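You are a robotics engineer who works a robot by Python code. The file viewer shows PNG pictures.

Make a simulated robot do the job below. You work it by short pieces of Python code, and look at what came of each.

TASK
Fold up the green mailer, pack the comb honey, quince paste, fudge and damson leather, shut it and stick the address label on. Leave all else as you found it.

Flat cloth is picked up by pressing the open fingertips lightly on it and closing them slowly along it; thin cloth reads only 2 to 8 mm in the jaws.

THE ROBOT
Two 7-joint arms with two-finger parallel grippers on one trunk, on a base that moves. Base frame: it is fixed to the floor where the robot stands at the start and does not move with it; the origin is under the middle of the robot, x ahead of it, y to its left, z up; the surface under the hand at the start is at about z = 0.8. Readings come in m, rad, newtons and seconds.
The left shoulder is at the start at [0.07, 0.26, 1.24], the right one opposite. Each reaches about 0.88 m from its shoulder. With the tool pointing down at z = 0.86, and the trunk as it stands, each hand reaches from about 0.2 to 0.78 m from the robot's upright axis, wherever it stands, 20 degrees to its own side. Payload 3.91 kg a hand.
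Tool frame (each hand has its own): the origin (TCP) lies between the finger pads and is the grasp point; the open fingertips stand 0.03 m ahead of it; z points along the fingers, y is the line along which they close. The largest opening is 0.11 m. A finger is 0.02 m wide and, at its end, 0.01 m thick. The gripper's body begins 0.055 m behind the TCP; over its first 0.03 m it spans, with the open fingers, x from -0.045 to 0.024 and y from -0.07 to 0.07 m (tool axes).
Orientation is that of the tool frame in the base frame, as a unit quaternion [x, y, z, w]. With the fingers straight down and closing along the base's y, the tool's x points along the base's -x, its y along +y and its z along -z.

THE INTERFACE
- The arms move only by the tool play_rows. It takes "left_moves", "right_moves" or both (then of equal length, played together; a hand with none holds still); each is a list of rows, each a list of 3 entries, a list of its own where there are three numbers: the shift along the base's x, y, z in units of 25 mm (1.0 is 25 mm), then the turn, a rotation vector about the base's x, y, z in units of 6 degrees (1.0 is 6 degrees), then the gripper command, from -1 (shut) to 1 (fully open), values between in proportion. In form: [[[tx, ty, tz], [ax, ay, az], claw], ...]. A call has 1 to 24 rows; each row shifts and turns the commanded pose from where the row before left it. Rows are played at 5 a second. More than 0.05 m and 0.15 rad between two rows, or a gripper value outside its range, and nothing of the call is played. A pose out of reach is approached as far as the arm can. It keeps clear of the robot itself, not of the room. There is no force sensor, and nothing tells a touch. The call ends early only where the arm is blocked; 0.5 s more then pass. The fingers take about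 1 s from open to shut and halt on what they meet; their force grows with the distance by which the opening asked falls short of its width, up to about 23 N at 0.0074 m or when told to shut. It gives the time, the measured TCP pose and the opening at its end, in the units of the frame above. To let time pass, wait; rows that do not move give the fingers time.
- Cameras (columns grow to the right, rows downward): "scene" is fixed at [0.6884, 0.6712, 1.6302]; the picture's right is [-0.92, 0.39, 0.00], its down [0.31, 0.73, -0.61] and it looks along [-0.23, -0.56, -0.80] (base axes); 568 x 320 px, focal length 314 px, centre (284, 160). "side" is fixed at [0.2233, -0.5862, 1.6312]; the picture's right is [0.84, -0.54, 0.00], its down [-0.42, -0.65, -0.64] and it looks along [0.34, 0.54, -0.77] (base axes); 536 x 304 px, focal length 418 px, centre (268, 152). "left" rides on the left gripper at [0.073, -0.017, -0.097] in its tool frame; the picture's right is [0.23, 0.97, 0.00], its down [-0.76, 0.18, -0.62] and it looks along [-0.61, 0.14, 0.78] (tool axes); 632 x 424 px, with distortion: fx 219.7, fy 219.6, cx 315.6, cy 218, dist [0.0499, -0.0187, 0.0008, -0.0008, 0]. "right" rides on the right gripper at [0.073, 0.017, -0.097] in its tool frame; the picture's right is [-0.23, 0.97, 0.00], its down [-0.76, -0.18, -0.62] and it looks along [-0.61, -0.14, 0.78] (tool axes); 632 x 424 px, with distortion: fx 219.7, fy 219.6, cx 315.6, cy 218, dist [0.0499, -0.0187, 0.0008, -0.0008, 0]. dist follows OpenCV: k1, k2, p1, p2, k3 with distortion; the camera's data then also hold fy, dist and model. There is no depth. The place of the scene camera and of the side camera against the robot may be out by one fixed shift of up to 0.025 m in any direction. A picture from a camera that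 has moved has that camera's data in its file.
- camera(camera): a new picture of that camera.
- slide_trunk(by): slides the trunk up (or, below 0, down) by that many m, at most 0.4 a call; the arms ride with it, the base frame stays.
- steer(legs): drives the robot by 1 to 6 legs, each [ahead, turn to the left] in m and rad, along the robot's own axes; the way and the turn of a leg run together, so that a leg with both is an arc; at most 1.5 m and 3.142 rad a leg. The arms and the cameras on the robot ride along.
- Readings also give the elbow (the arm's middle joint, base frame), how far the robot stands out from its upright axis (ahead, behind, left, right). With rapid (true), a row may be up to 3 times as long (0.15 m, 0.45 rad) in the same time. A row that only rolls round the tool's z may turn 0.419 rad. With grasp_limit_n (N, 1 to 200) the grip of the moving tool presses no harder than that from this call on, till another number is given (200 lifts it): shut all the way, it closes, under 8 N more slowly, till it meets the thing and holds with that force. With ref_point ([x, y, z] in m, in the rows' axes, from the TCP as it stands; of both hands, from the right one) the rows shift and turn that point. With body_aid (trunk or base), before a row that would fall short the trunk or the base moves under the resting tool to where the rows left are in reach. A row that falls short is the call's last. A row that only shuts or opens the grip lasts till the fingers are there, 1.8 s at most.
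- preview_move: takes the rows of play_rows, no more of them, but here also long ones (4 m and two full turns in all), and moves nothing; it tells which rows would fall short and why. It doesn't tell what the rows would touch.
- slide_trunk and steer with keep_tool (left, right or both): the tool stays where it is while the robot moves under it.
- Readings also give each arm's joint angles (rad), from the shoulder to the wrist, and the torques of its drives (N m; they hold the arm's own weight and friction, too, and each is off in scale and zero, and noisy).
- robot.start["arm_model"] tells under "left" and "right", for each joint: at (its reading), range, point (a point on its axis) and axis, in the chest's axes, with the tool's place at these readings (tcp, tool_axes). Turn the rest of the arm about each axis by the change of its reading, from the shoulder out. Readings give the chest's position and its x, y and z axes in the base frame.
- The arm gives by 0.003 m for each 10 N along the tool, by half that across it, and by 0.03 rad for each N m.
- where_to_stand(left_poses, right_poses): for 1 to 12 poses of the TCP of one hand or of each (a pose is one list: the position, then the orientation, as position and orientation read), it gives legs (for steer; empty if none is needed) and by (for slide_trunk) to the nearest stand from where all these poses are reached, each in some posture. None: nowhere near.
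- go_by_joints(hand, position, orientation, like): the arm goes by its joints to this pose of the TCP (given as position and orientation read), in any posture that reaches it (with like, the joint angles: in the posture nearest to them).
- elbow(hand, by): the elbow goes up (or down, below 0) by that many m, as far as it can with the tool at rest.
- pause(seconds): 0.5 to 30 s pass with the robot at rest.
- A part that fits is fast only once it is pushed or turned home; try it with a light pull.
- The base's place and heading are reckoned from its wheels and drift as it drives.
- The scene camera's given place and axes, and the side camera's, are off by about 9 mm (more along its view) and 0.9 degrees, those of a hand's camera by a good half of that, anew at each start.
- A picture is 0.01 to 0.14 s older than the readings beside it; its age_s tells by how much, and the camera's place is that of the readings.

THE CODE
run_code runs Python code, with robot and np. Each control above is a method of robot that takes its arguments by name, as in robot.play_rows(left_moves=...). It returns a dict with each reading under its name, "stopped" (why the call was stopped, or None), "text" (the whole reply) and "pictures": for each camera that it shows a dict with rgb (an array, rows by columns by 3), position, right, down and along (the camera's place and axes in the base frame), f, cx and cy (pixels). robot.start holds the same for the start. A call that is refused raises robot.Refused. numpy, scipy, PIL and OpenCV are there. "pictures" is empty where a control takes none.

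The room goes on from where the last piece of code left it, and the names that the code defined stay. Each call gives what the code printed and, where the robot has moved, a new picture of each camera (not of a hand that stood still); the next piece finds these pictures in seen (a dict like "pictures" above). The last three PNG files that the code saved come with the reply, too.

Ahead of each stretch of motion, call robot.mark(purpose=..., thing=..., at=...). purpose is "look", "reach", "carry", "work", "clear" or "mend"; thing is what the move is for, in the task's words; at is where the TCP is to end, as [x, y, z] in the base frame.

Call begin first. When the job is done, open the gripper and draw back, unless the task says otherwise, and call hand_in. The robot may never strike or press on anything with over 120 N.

Request:
begin()

```text
The code runs in /workdir/runs/start0.
time: 0.0
left_position: [0.3476, 0.5376, 1.0716]
left_orientation: [0.0, 1.0, 0.0, 0.0]
left_gripper_width: 0.1101
left_joint angles: [-0.145, 2.101, -0.07, 2.1, -1.101, 0.337, 2.203]
left_joint torques: [6.94, 11.04, 6.61, -0.69, -0.06, 0.11, -0.12]
left_elbow: [0.1293, 0.5873, 1.4211]
right_position: [0.3147, 0.0337, 1.1151]
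right_orientation: [0.001, 1.0, 0.0, 0.0]
right_gripper_width: 0.1101
right_joint angles: [2.119, -0.098, -1.567, 2.117, -1.223, 0.431, -2.419]
right_joint torques: [20.97, 3.97, 9.89, -3.88, 0.08, -0.22, 0.0]
right_elbow: [0.3895, -0.1946, 1.4356]
trunk travel left (down, up): [-0.75, 0.19]
robot x, y, heading: [0.0004, 0.0039, -0.002]
stands out: [0.472, 0.284, 0.669, 0.323]
chest position: [-0.0002, 0.0, 1.2414]
chest axes: [[1.0, 0.0, -0.0001], [0.0, 1.0, -0.0003], [0.0001, 0.0003, 1.0]]
at 0 s; pictures: scene, right, left, side
```

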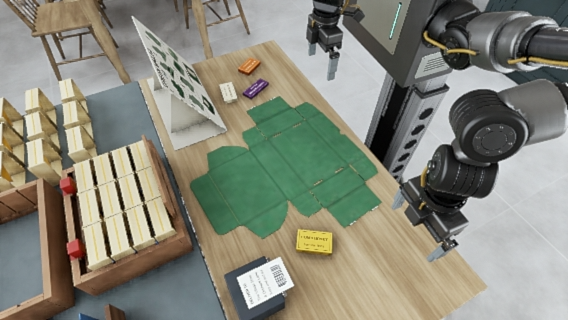

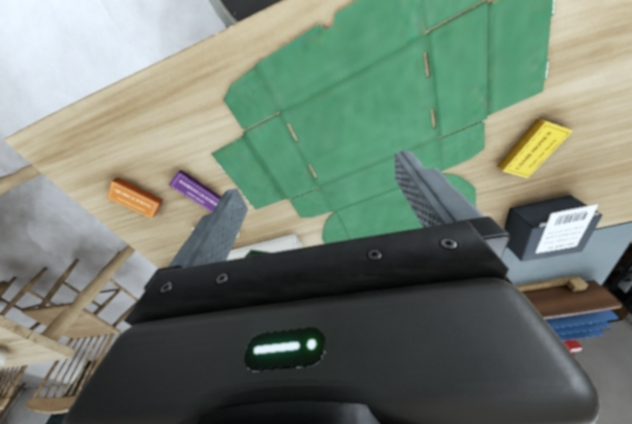

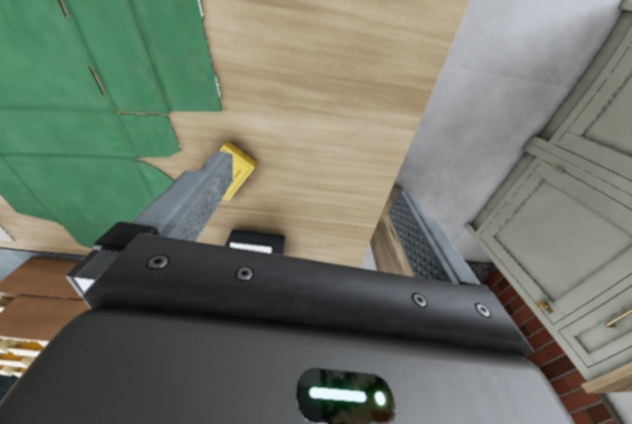

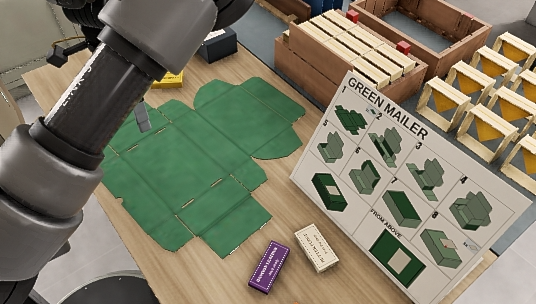

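```python
from PIL import Image
import cv2, os
S=robot.start
print(S.keys())
for k,p in S['pictures'].items():
    print(k,{a:(b if a!='rgb' else b.shape) for a,b in p.items()})
def up(p,name,box=None,s=3):
    im=Image.fromarray(p['rgb'] if isinstance(p,dict) else p)
    if box: im=im.crop(box)
    im=im.resize((int(im.width*s),int(im.height*s)),Image.BICUBIC); im.save(name)
up(S['pictures']['side'],'a.png',(280,60,536,304),5)
up(S['pictures']['scene'],'b.png',(120,0,440,320),4)
up(S['pictures']['side'],'c.png',(60,20,360,304),4)
print(S['arm_model'])
print(os.getcwd(), os.listdir('.'))
```

```text
dict_keys(['stopped', 'text', 'time', 'left_position', 'left_orientation', 'left_gripper_width', 'left_joint angles', 'left_joint torques', 'left_elbow', 'right_position', 'right_orientation', 'right_gripper_width', 'right_joint angles', 'right_joint torques', 'right_elbow', 'trunk travel left (down, up)', 'robot x, y, heading', 'stands out', 'chest position', 'chest axes', 'pictures', 'arm_model'])
scene {'position': array([0.6884, 0.6712, 1.6302]), 'right': array([-0.9229,  0.3851,  0.    ]), 'down': array([ 0.3063,  0.7339, -0.6063]), 'along': array([-0.2335, -0.5596, -0.7952]), 'f': 313.8, 'cx': 284.0, 'cy': 160.0, 'age_s': 0.048, 'rgb': (320, 568, 3)}
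right {'position': array([0.2418, 0.0498, 1.2115]), 'right': array([ 0.2267,  0.974 , -0.001 ]), 'down': array([ 0.7615, -0.1766,  0.6237]), 'along': array([ 0.6073, -0.1421, -0.7816]), 'f': 219.7, 'cx': 315.6, 'cy': 218.0, 'fy': 219.6, 'dist': array([ 0.0499, -0.0187,  0.0008, -0.0008,  0.    ]), 'model': 'radial', 'age_s': 0.024, 'rgb': (424, 632, 3)}
left {'position': array([0.2745, 0.5204, 1.168 ]), 'right': array([-2.288e-01,  9.735e-01,  9.000e-04]), 'down': array([0.7617, 0.1785, 0.6228]), 'along': array([ 0.6061,  0.1432, -0.7824]), 'f': 219.7, 'cx': 315.6, 'cy': 218.0, 'fy': 219.6, 'dist': array([ 0.0499, -0.0187,  0.0008, -0.0008,  0.    ]), 'model': 'radial', 'age_s': 0.035, 'rgb': (424, 632, 3)}
side {'position': array([ 0.2233, -0.5862,  1.6312]), 'right': array([ 0.8418, -0.5397,  0.    ]), 'down': array([-0.4152, -0.6476, -0.6389]), 'along': array([ 0.3448,  0.5378, -0.7693]), 'f': 417.6, 'cx': 268.0, 'cy': 152.0, 'age_s': 0.024, 'rgb': (304, 536, 3)}
{'left': {'at': [-0.14416, 2.1012, -0.06929, 2.1005, -1.1006, 0.33615, 2.20226], 'range': [[-1.15192, 2.96706], [-0.40143, 2.56563], [-2.56563, 2.56563], [0.03491, 2.51327], [-1.46608, 1.46608], [-2.00713, 2.00713], [-3.00197, 3.00197]], 'point': [[0.0698, 0.1875, 0.0001], [0.0698, 0.2598, 0.0002], [0.0781, 0.3577, 0.057], [0.1277, 0.5872, 0.1834], [0.3325, 0.5168, 0.0944], [0.3476, 0.5374, 0.0212], [0.3476, 0.5375, -0.0338]], 'axis': [[0.0, -1.0, -0.0003], [0.9896, 0.0, -0.1436], [-0.0726, -0.8624, -0.5009], [-0.192, 0.5049, -0.8415], [-0.5571, -0.762, -0.3301], [-0.8072, 0.5902, 0.0], [-0.0002, -0.0003, 1.0]], 'slides': [False, False, False, False, False, False, False], 'tcp': [0.3476, 0.5375, -0.1688], 'tool_axes': [[-1.0, -0.0001, -0.0002], [-0.0001, 1.0, 0.0003], [0.0002, 0.0003, -1.0]]}, 'right': {'at':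 [2.11918, -0.09774, -1.56661, 2.11691, -1.2226, 0.43179, -2.41868], 'range': [[-1.15192, 2.96706], [-0.40143, 2.56563], [-2.56563, 2.56563], [0.03491, 2.51327], [-1.46608, 1.46608], [-2.00713, 2.00713], [-3.00197, 3.00197]], 'point': [[0.0698, -0.1881, 0.0], [0.0698, -0.2605, 0.0], [0.1663, -0.2494, 0.0589], [0.3886, -0.1928, 0.1949], [0.2904, 0.0115, 0.136], [0.3148, 0.0329, 0.0656], [0.3148, 0.033, 0.0106]], 'axis': [[0.0, -1.0, -0.0003], [0.5214, 0.0002, -0.8533], [0.8493, 0.0974, 0.5189], [-0.521, -0.0043, 0.8535], [0.6814, 0.6001, 0.419], [-0.6609, 0.7505, 0.0], [0.0004, 0.0004, -1.0]], 'slides': [False, False, False, False, False, False, False], 'tcp': [0.3149, 0.033, -0.1244], 'tool_axes': [[-1.0, 0.0008, -0.0004], [0.0008, 1.0, 0.0004], [0.0004, 0.0004, -1.0]]}}
/workdir/runs/start0 ['now.json', '.link', '.new', 'a.png', '.mark', 'c.png', '.shown', 'printed.txt', 'pics', 'b.png']
at 0 s; pictures: a.png, b.png, c.png
```

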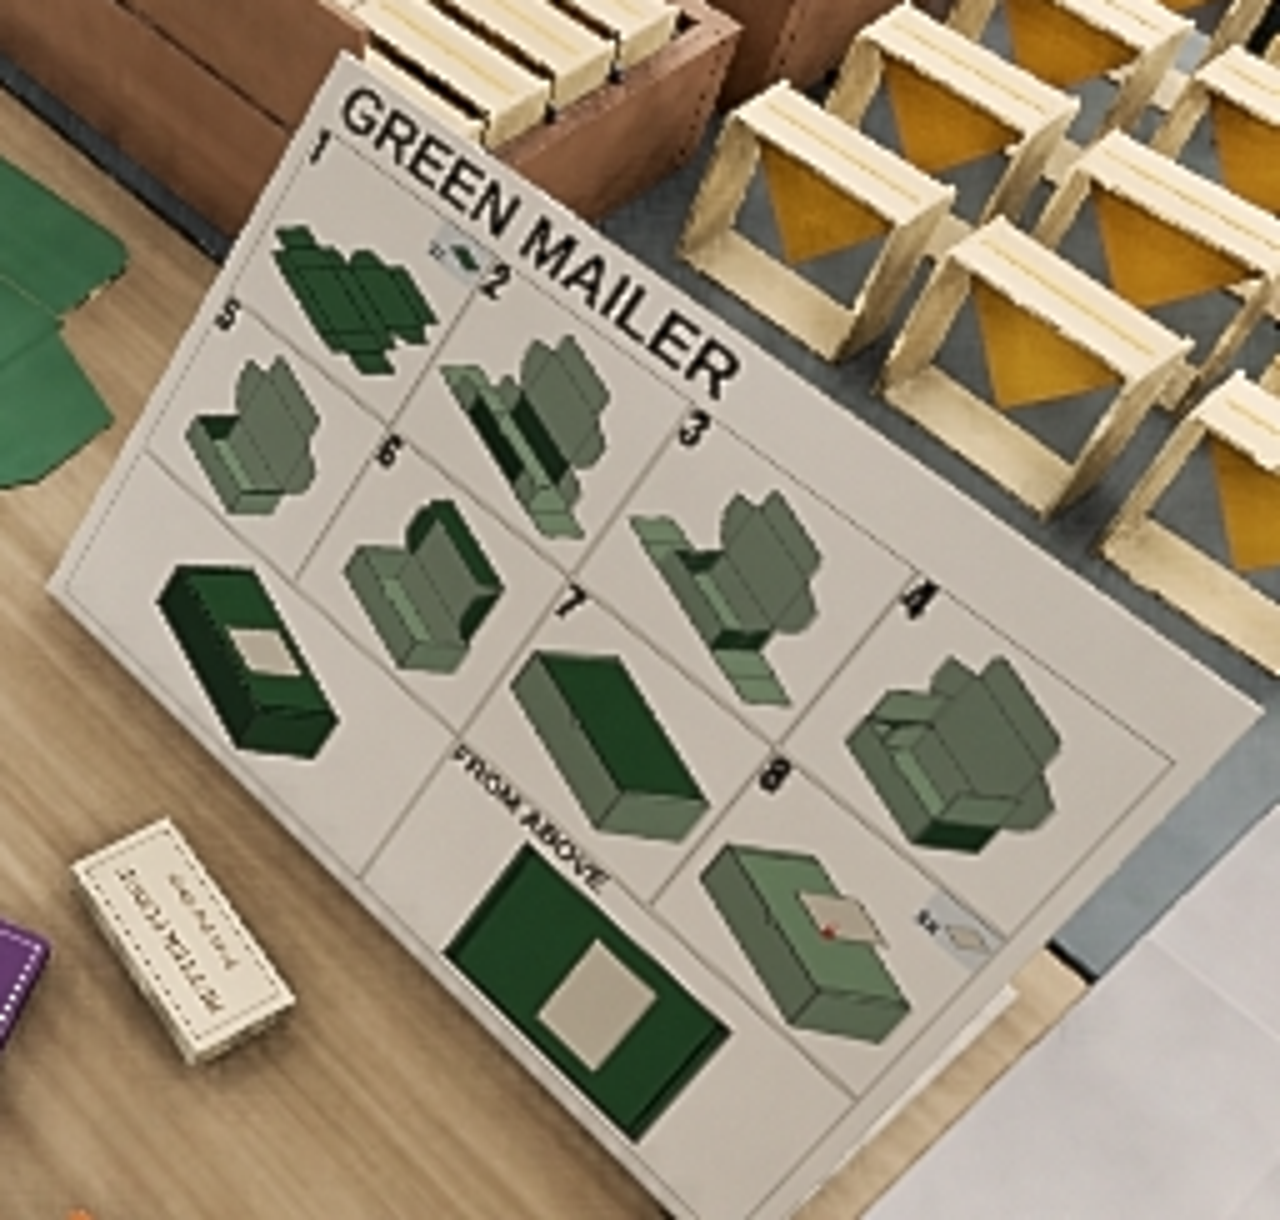

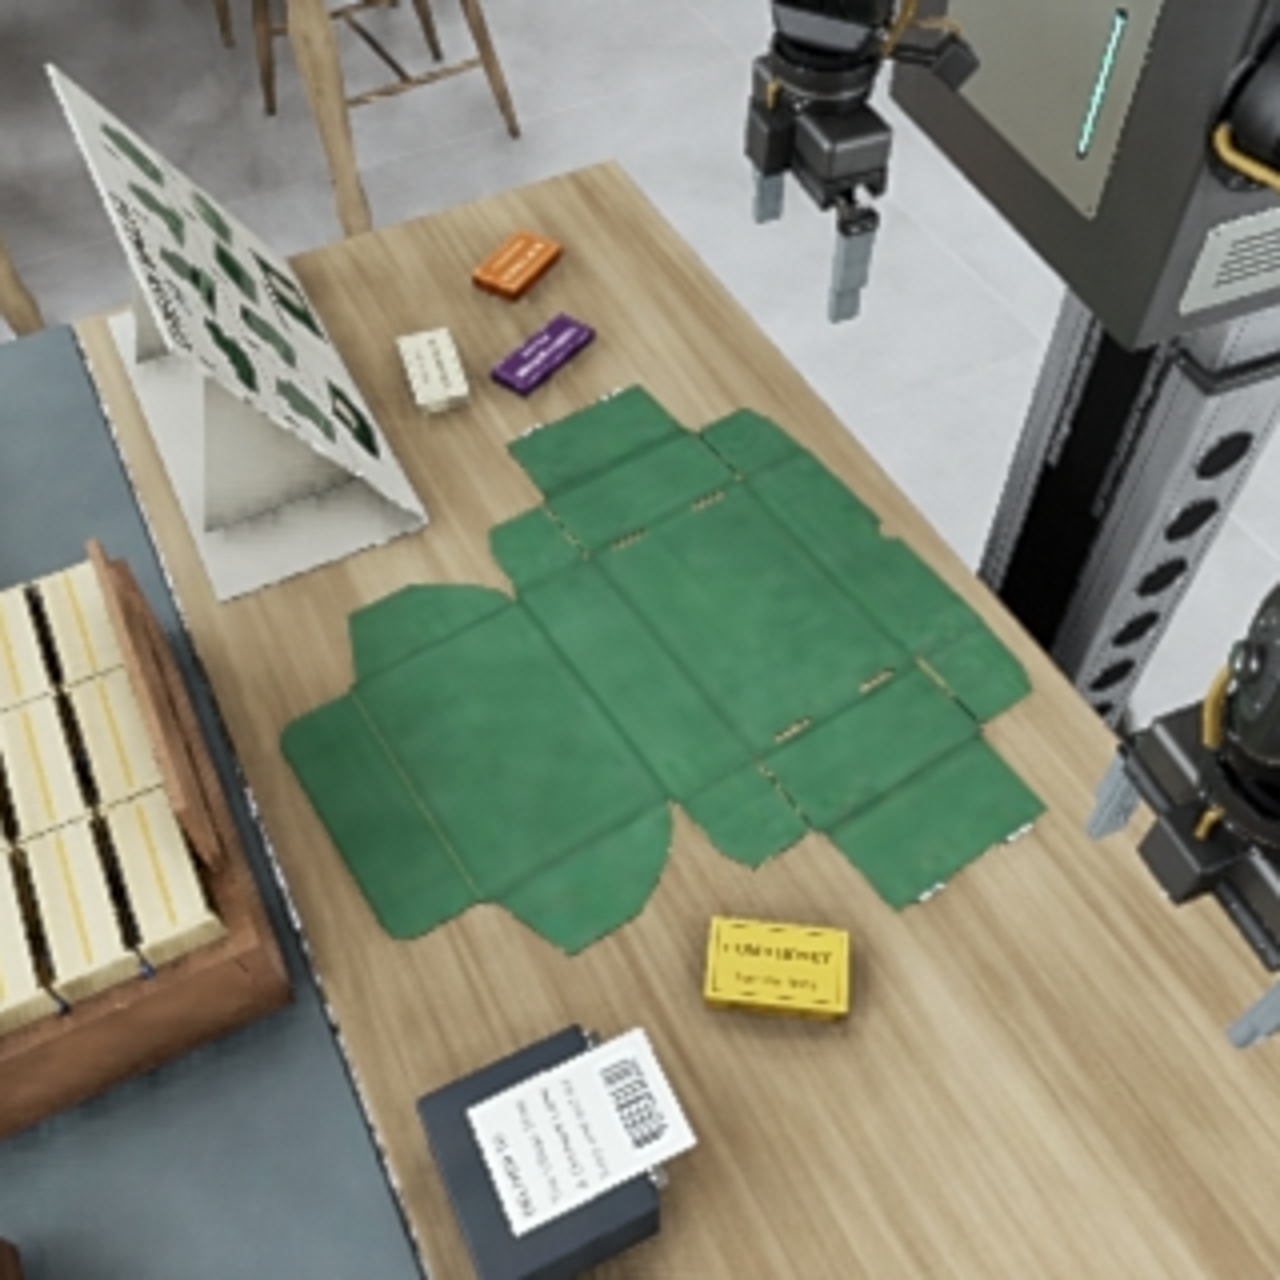

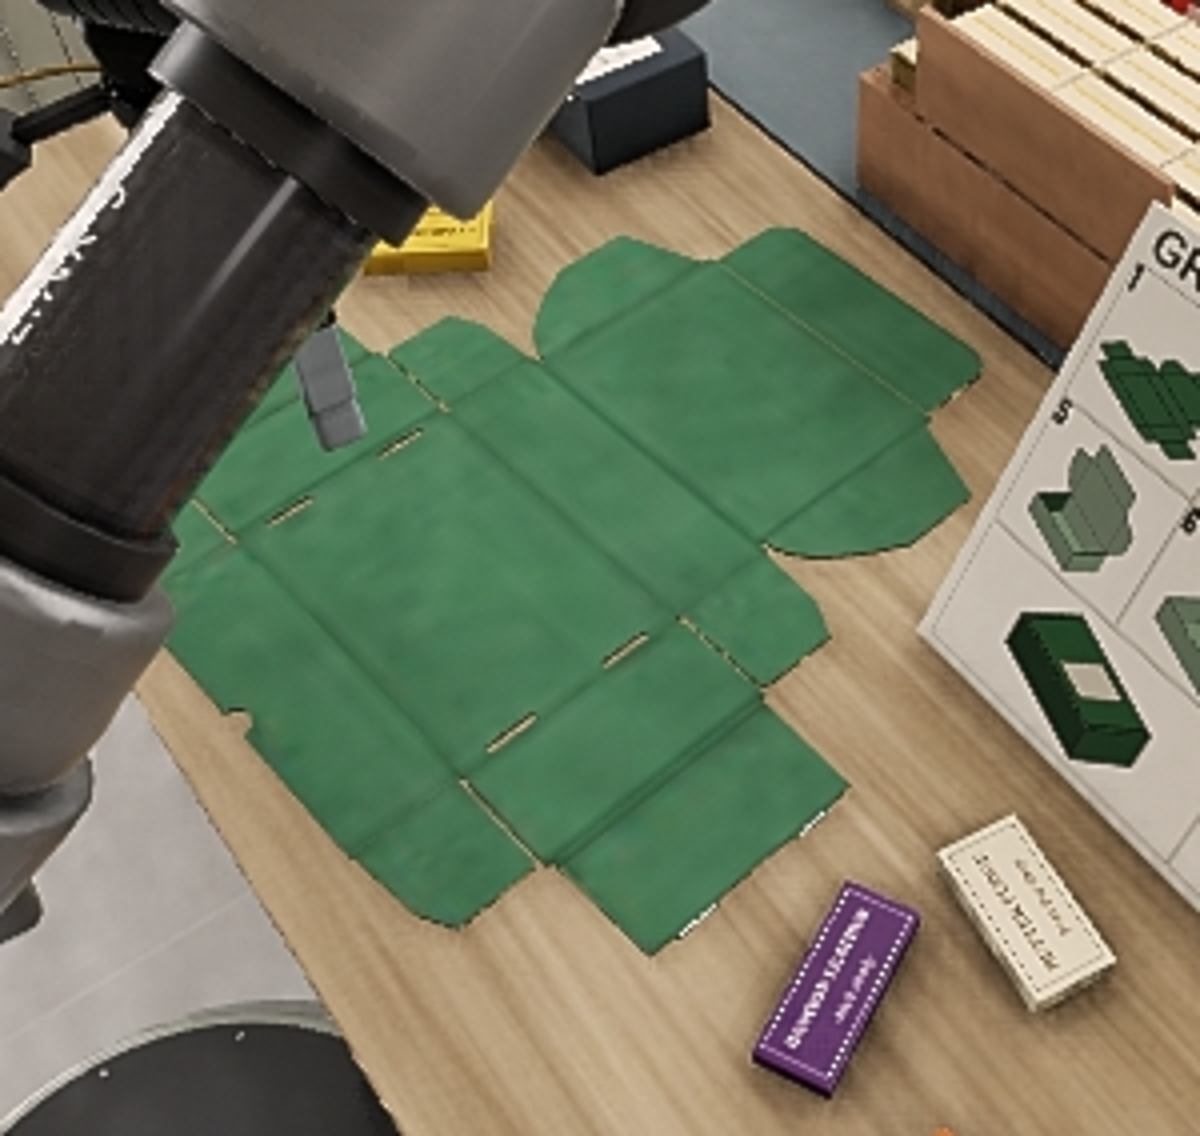

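```python
from PIL import ImageDraw
def proj(p,X):
    X=np.asarray(X,float); d=X-p['position']
    x=d@p['right']; y=d@p['down']; z=d@p['along']
    x=x/z; y=y/z
    if 'dist' in p:
        k1,k2,p1,p2,k3=p['dist']; r2=x*x+y*y
        r2c=np.minimum(r2,4.0)
        f=1+k1*r2c+k2*r2c**2+k3*r2c**3
        x,y=x*f+2*p1*x*y+p2*(r2+2*x*x), y*f+p1*(r2+2*y*y)+2*p2*x*y
    u=p['cx']+p['f']*x; v=p['cy']+p.get('fy',p['f'])*y
    u=np.where(z>0,u,-1e4)
    return np.stack([u,v],-1)
def ray(p,uv):
    u,v=uv
    if 'dist' in p:
        K=np.array([[p['f'],0,p['cx']],[0,p['fy'],p['cy']],[0,0,1]])
        x,y=cv2.undistortPointsIter(np.array([[[u,v]]],float),K,np.array(p['dist']),None,None,(3,100,1e-9))[0,0]
    else:
        x=(u-p['cx'])/p['f']; y=(v-p['cy'])/p['f']
    d=x*p['right']+y*p['down']+p['along']
    return d/np.linalg.norm(d)
def onz(p,uv,z=0.8):
    d=ray(p,uv); return p['position']+d*(z-p['position'][2])/d[2]
def ortho(p,name=None,xr=(0.2,0.85),yr=(-0.45,0.55),z=0.8,res=0.0008,grid=0.05):
    # up = +x, left = +y
    xs=np.arange(xr[1],xr[0],-res); ys=np.arange(yr[1],yr[0],-res)
    X,Y=np.meshgrid(xs,ys,indexing='ij')
    P=np.stack([X,Y,np.full_like(X,z)],-1)
    uv=proj(p,P).astype(np.float32)
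    im=cv2.remap(p['rgb'],uv[...,0]-0.5,uv[...,1]-0.5,cv2.INTER_CUBIC)
    im=Image.fromarray(im); d=ImageDraw.Draw(im,'RGBA')
    if grid:
        for x in np.arange(np.ceil(xr[0]/grid)*grid,xr[1],grid):
            r=(xr[1]-x)/res; d.line([(0,r),(im.width,r)],fill=(255,255,255,70)); d.text((2,r),f'{x:.2f}',fill=(255,0,0,255))
        for y in np.arange(np.ceil(yr[0]/grid)*grid,yr[1],grid):
            c=(yr[1]-y)/res; d.line([(c,0),(c,im.height)],fill=(255,255,255,70)); d.text((c+2,2),f'{y:.2f}',fill=(255,0,0,255))
    if name: im.save(name)
    return im
P0=S['pictures']
ortho(P0['scene'],'a.png'); ortho(P0['side'],'b.png'); ortho(P0['right'],'c.png')
```

```text
at 0 s; pictures: a.png, b.png, c.png
```

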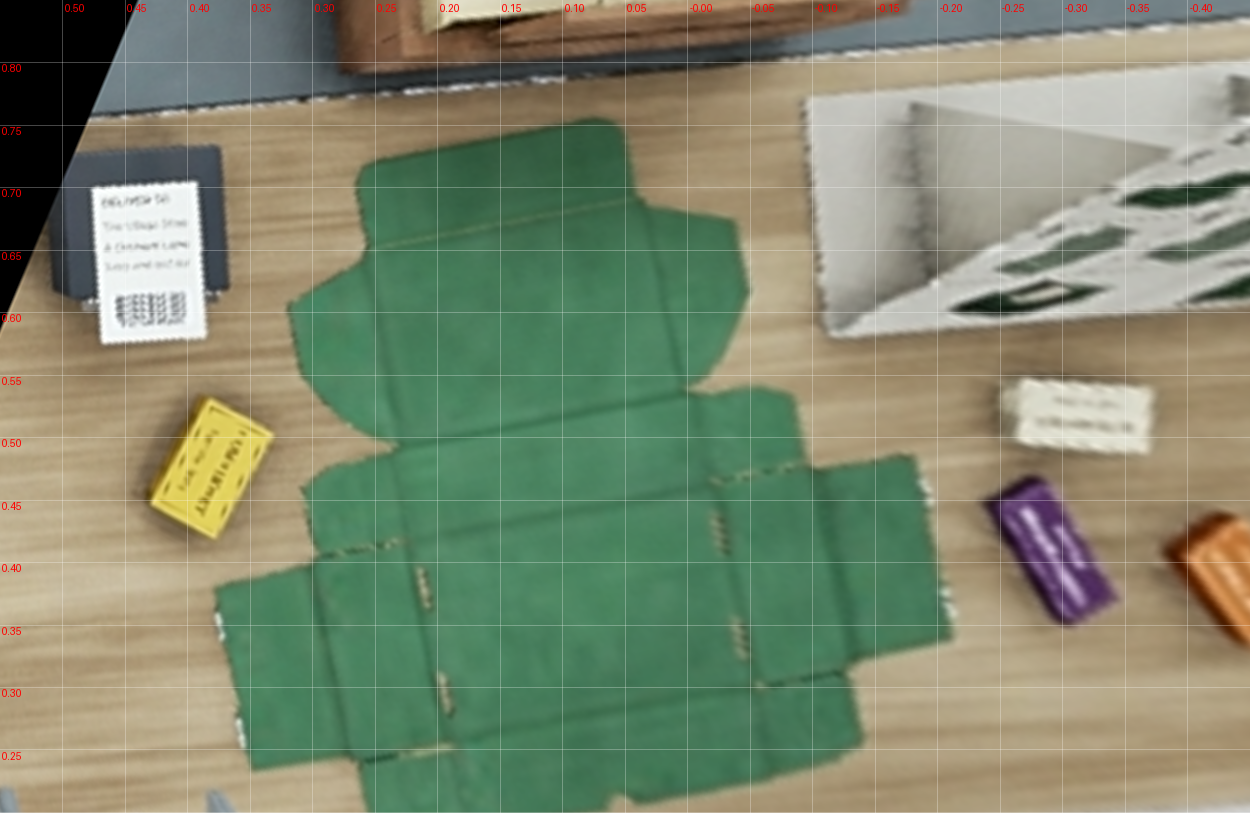

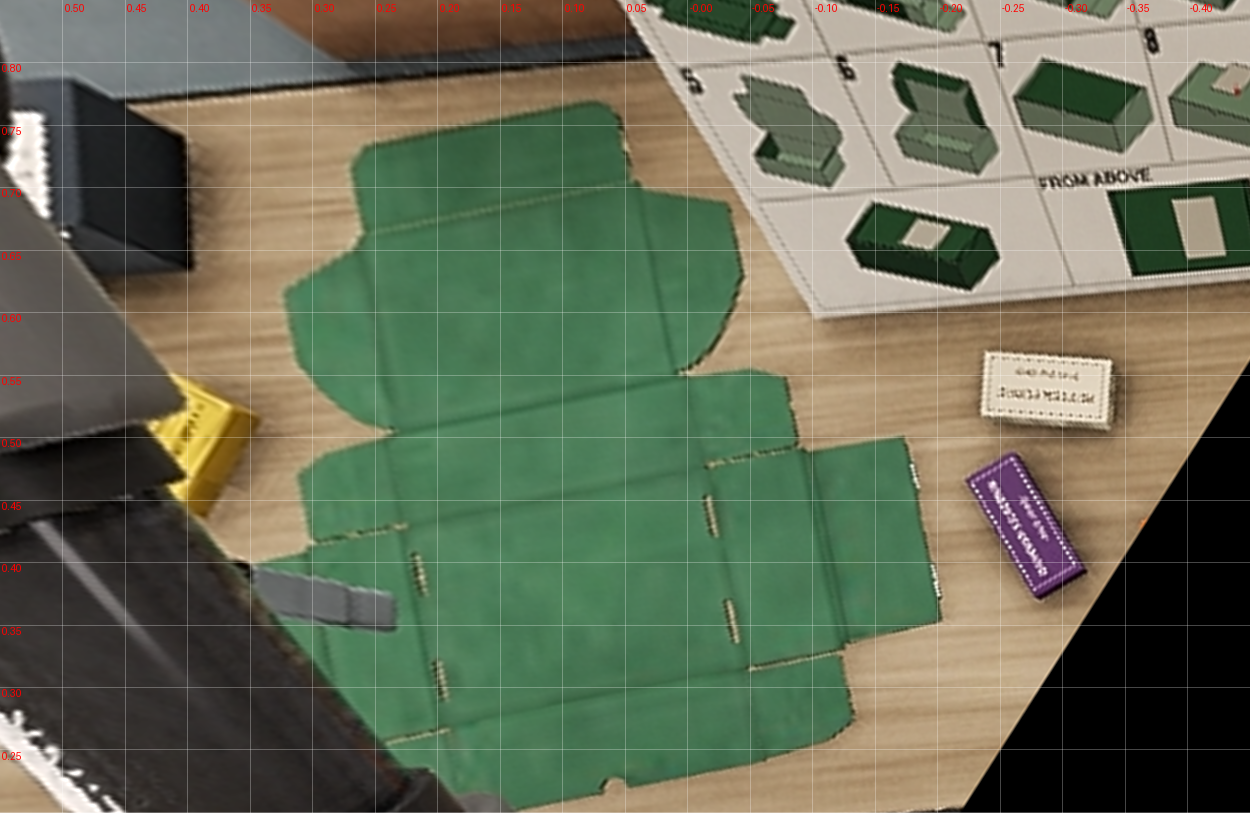

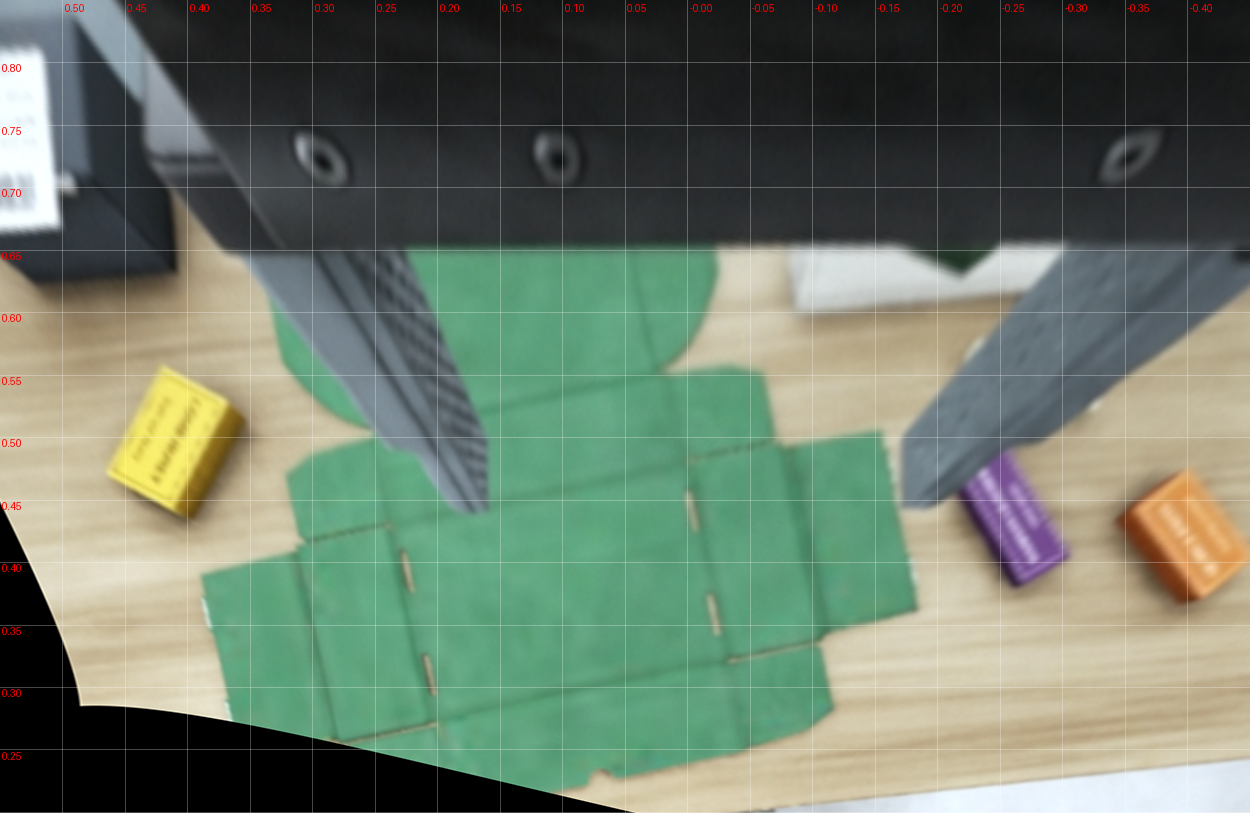

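```python
p=P0['side']
# card corners in a.png (5x, offset 280,60)
src=np.float32([[345,50],[1262,710],[735,1270],[48,590]])/5+np.float32([280,60])
dst=np.float32([[0,0],[1500,0],[1500,1100],[0,1100]])
H=cv2.getPerspectiveTransform(src,dst)
# average a few frames (no motion)
fr=[robot.camera(camera='side')['pictures']['side']['rgb'].astype(np.float32) for i in range(4)]
print([np.abs(f-fr[0]).mean() for f in fr])
av=np.mean(fr,0).astype(np.uint8)
Image.fromarray(cv2.warpPerspective(av,H,(1500,1100),flags=cv2.INTER_LANCZOS4)).save('a.png')
ortho(P0['scene'],'b.png',xr=(0.05,0.8),yr=(-0.5,0.8),res=0.001)
ortho(P0['left'],'c.png',xr=(0.05,0.8),yr=(-0.1,0.9),res=0.0008)
```

```text
[np.float32(0.0), np.float32(0.79706323), np.float32(0.8007107), np.float32(0.7992746)]
at 0 s; pictures: a.png, b.png, c.png
```

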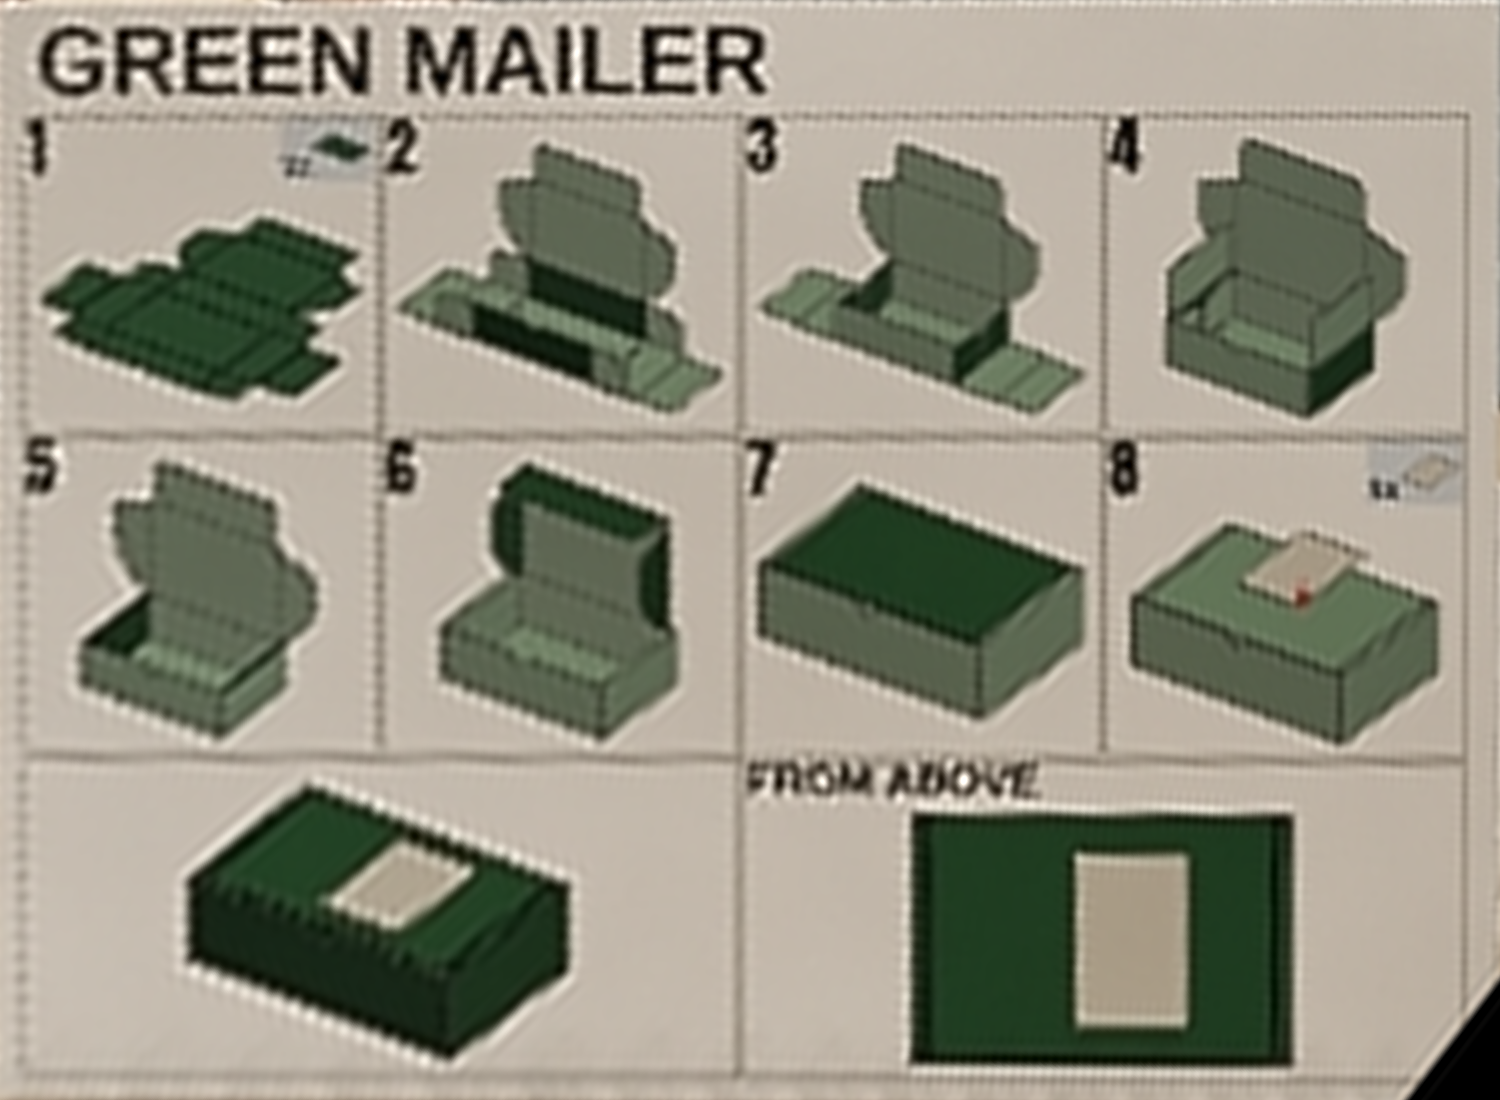

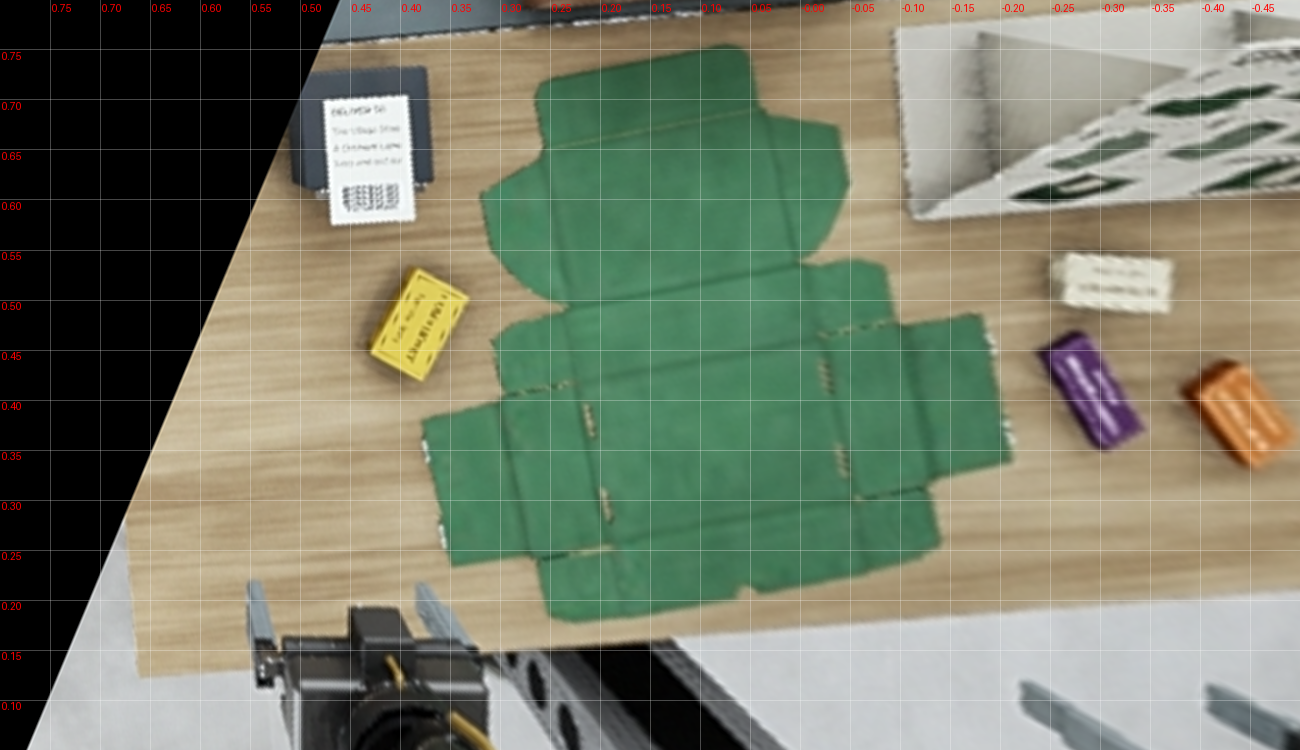

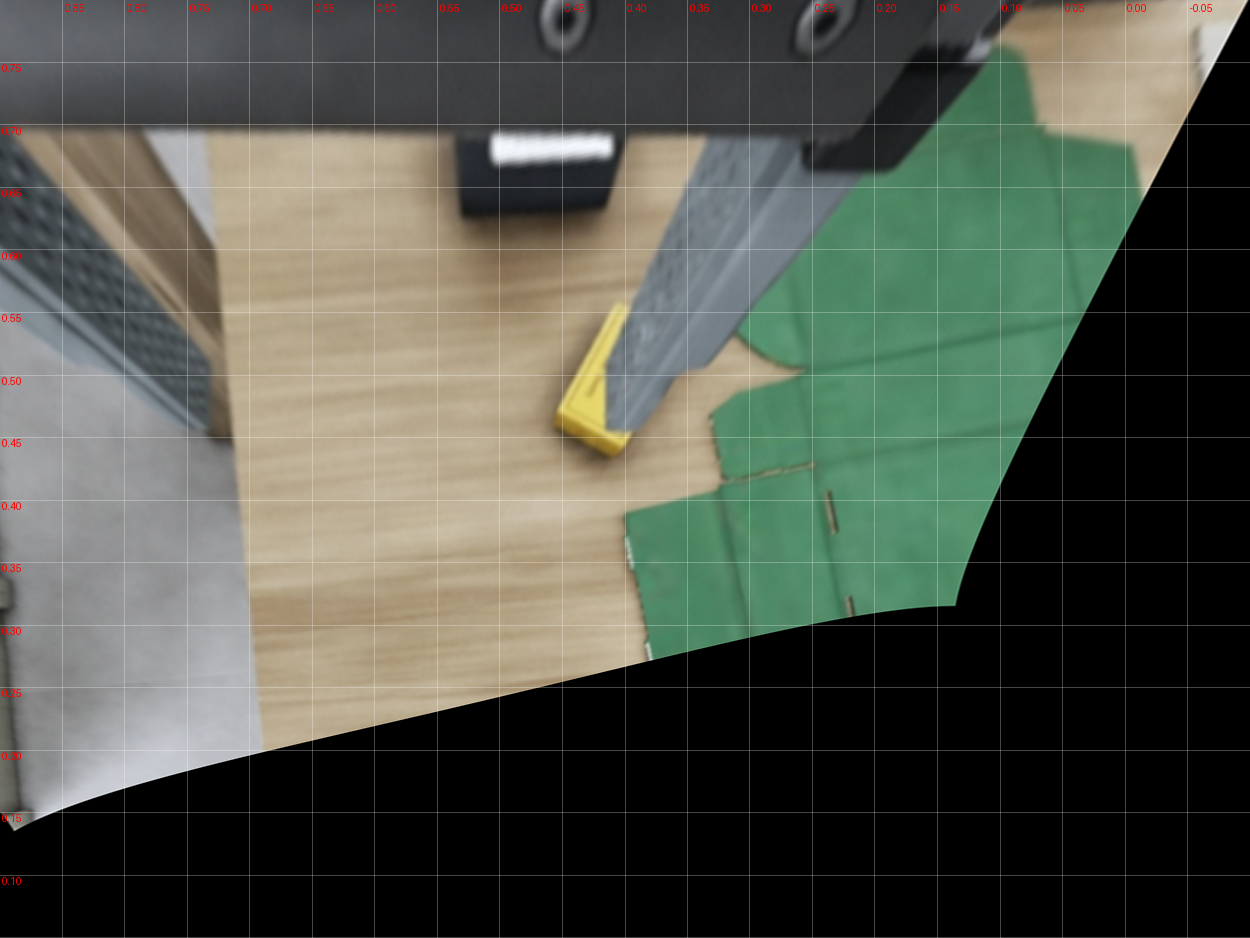

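```python
def avg(cam,n=4):
    ps=[robot.camera(camera=cam)['pictures'][cam] for i in range(n)]
    p=dict(ps[-1]); p['rgb']=np.mean([q['rgb'].astype(np.float32) for q in ps],0).round().astype(np.uint8); return p
A0={c:avg(c) for c in ['scene','side','left','right']}
def zoom(p,name,box,s,grid=10,pts=None,segs=None):
    im=Image.fromarray(p['rgb']).crop(box); im=im.resize((int(im.width*s),int(im.height*s)),Image.BICUBIC)
    d=ImageDraw.Draw(im,'RGBA')
    if grid:
        for u in range(int(np.ceil(box[0]/grid)*grid),box[2],grid):
            d.line([((u-box[0])*s,0),((u-box[0])*s,8)],fill=(255,0,0,255)); d.text(((u-box[0])*s+2,8),str(u),fill=(255,0,0,255))
        for v in range(int(np.ceil(box[1]/grid)*grid),box[3],grid):
            d.line([(0,(v-box[1])*s),(8,(v-box[1])*s)],fill=(255,0,0,255)); d.text((10,(v-box[1])*s-4),str(v),fill=(255,0,0,255))
    if pts is not None:
        for q in pts:
            x=(q[0]-box[0])*s; y=(q[1]-box[1])*s; d.ellipse([x-3,y-3,x+3,y+3],outline=(255,0,255,255))
    if segs is not None:
        for sg in segs:
            if np.abs(sg).max()<3000: d.line([((q[0]-box[0])*s,(q[1]-box[1])*s) for q in sg],fill=(255,0,255,200))
    if name: im.save(name)
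    return im
zoom(A0['scene'],'a.png',(180,85,390,245),7,grid=20)
zoom(A0['side'],'b.png',(90,65,315,270),6,grid=20)
zoom(A0['right'],'c.png',(200,0,580,260),4,grid=20)
```

```text
at 0 s; pictures: a.png, b.png, c.png
```

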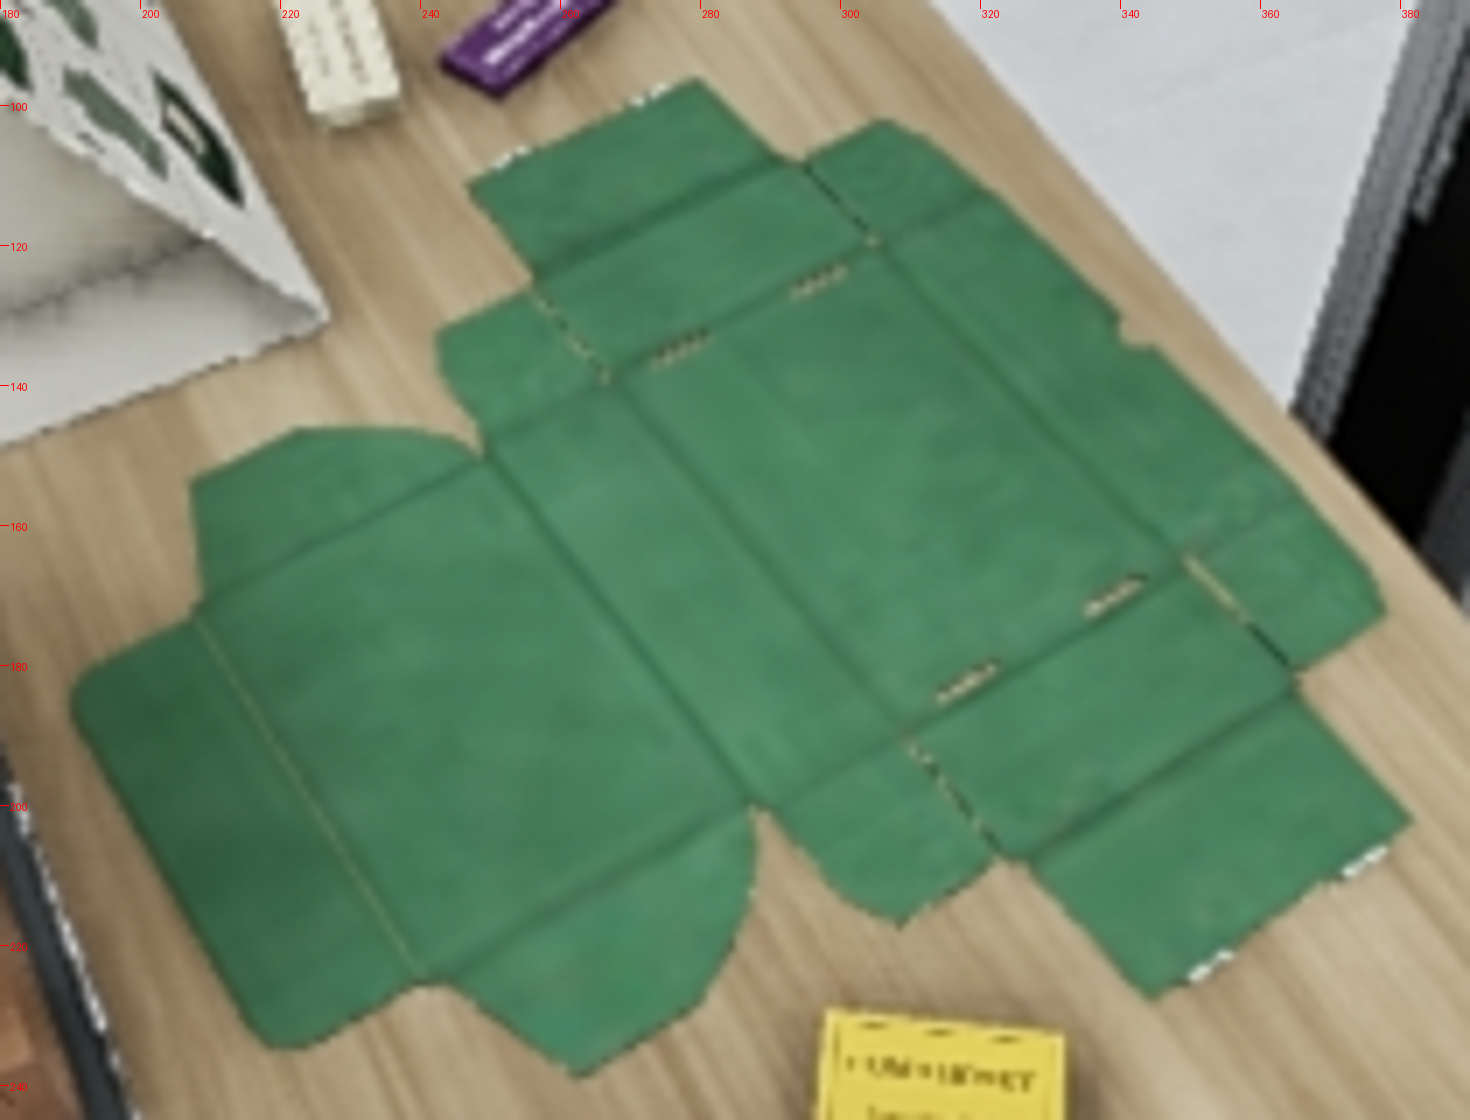

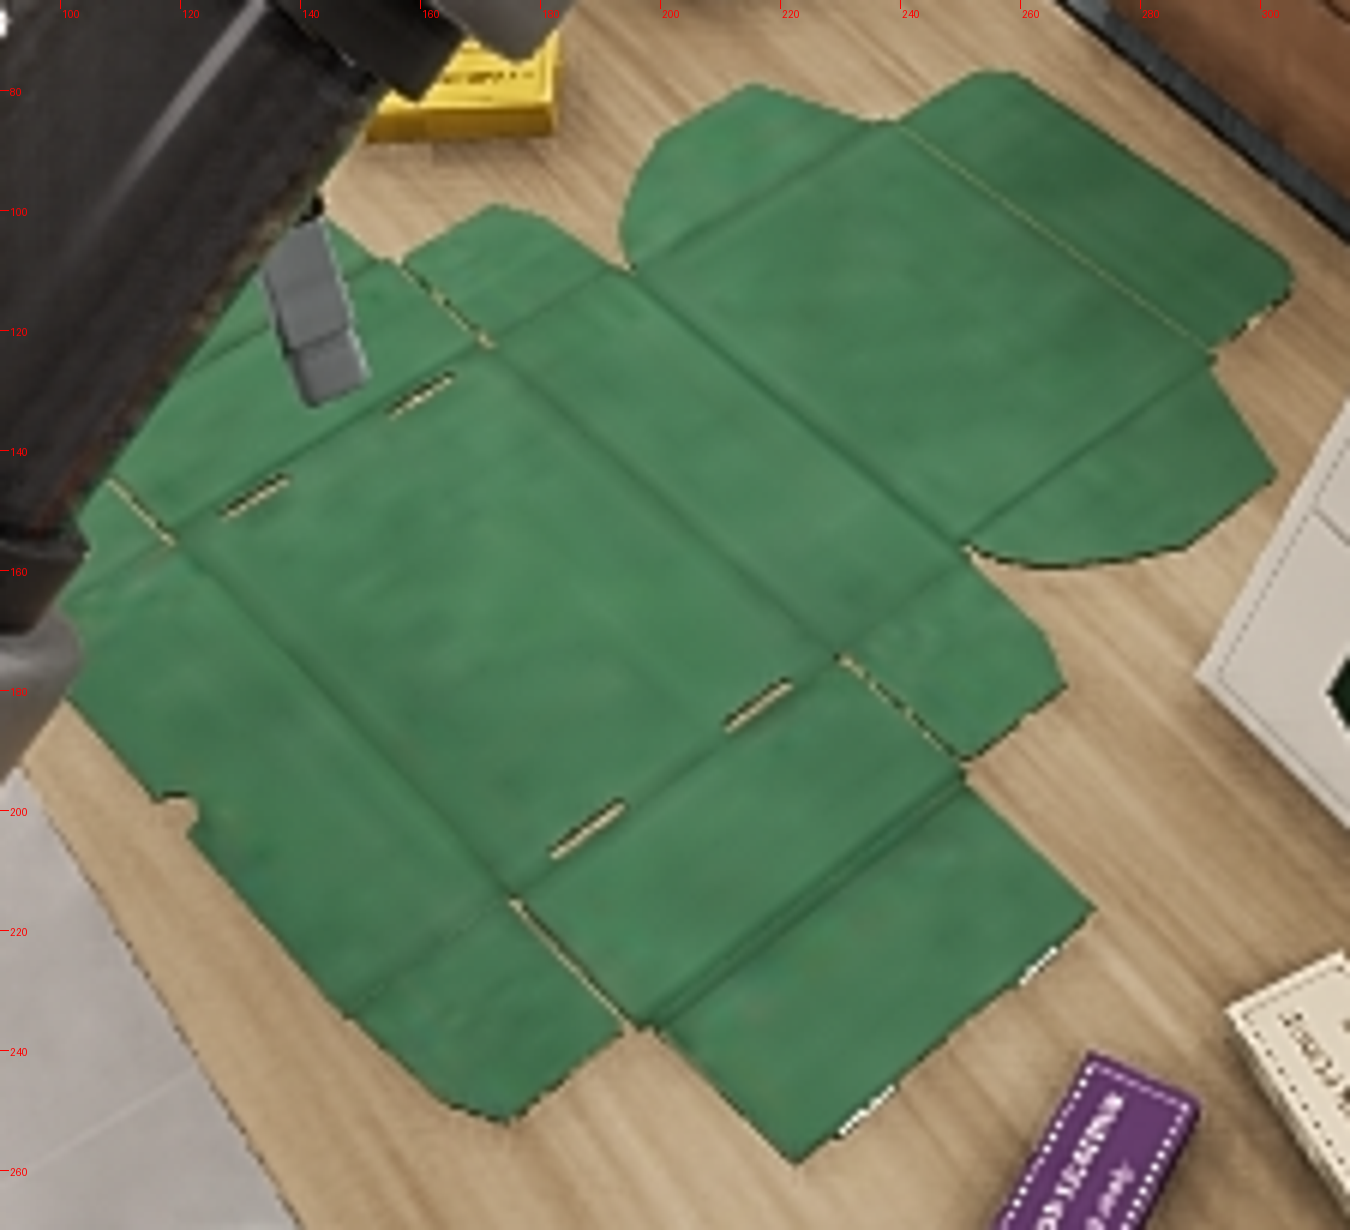

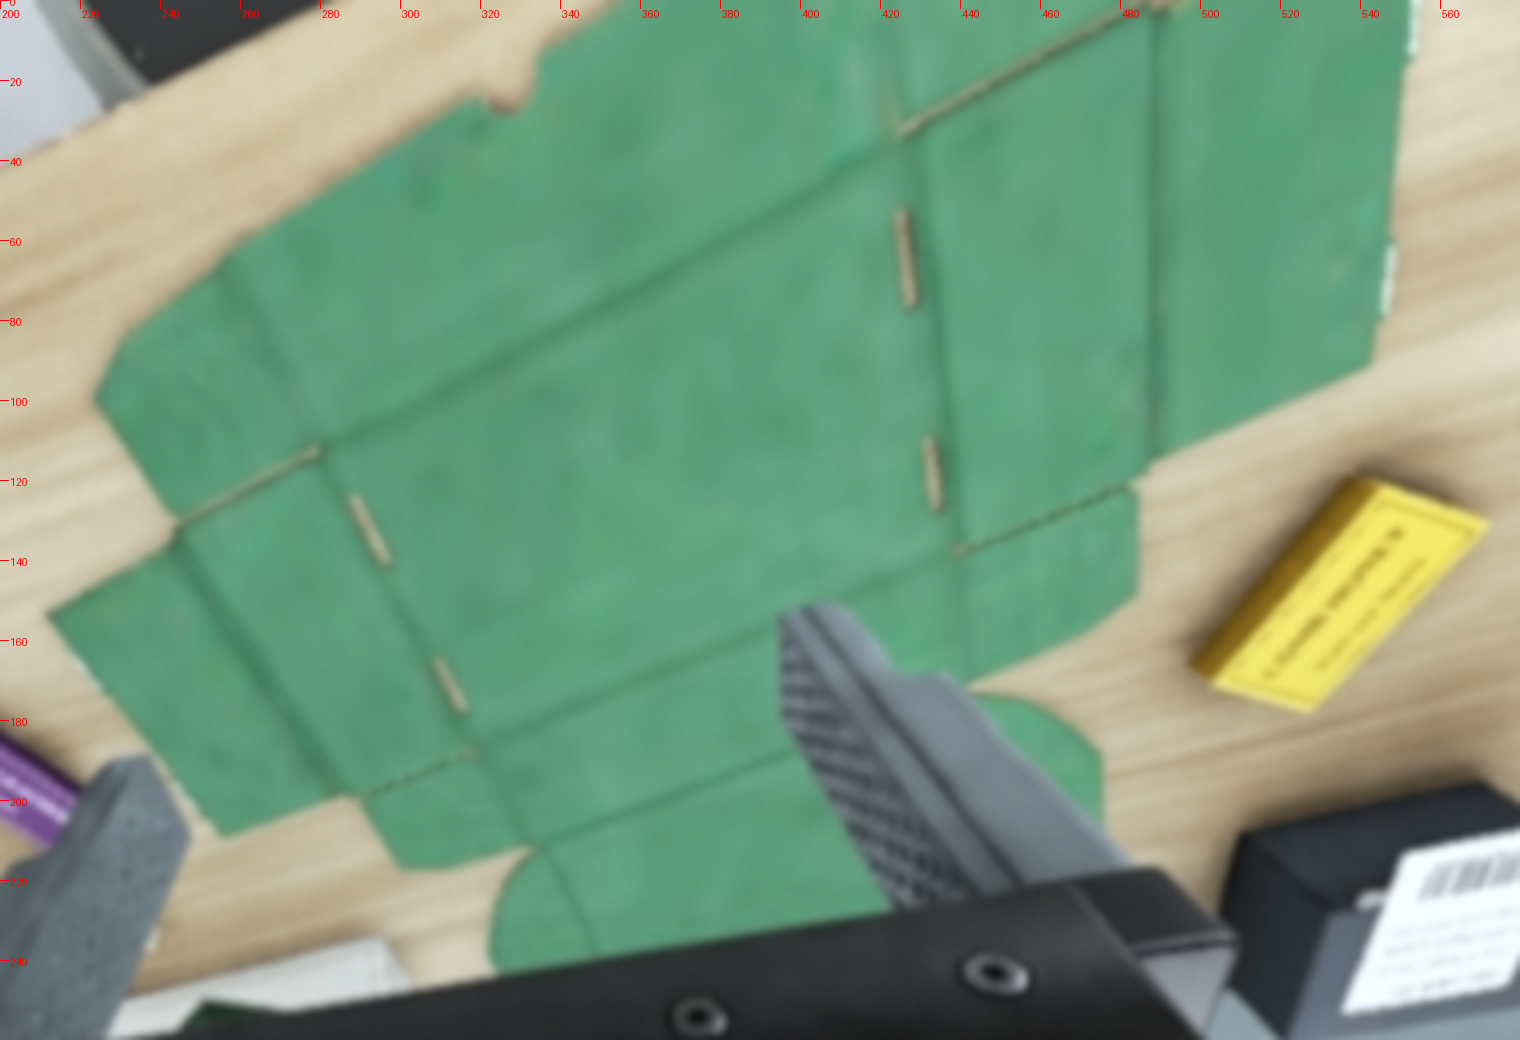

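```python
zoom(A0['left'],'a.png',(0,0,320,270),4,grid=20)
def quat2R(q):
    from scipy.spatial.transform import Rotation as Rr
    return Rr.from_quat(q).as_matrix()
from scipy.spatial.transform import Rotation as Rot
def tips(r,h):
    P=np.array(r[h+'_position']); R=quat2R(r[h+'_orientation']); w=r[h+'_gripper_width']
    return [P+R@np.array([sx*0.01,sy*(w/2+o),0.03]) for sy in(-1,1) for sx in(-1,1) for o in (0,0.01)]
T=tips(S,'left')+tips(S,'right')
i1=zoom(A0['scene'],None,(290,0,380,100),7,grid=20,pts=proj(A0['scene'],T))
i2=zoom(A0['scene'],None,(380,165,480,275),7,grid=20,pts=proj(A0['scene'],T))
def hcat(ims,name):
    W=sum(i.width for i in ims); Hh=max(i.height for i in ims); o=Image.new('RGB',(W,Hh)); x=0
    for i in ims: o.paste(i,(x,0)); x+=i.width
    o.save(name)
hcat([i1,i2],'b.png')
i1=zoom(A0['side'],None,(30,20,190,150),5,grid=20,pts=proj(A0['side'],T))
i2=zoom(A0['right'],None,(150,130,500,290),2.5,grid=20,pts=proj(A0['right'],T))
hcat([i1,i2],'c.png')
```

```text
at 0 s; pictures: a.png, b.png, c.png
```

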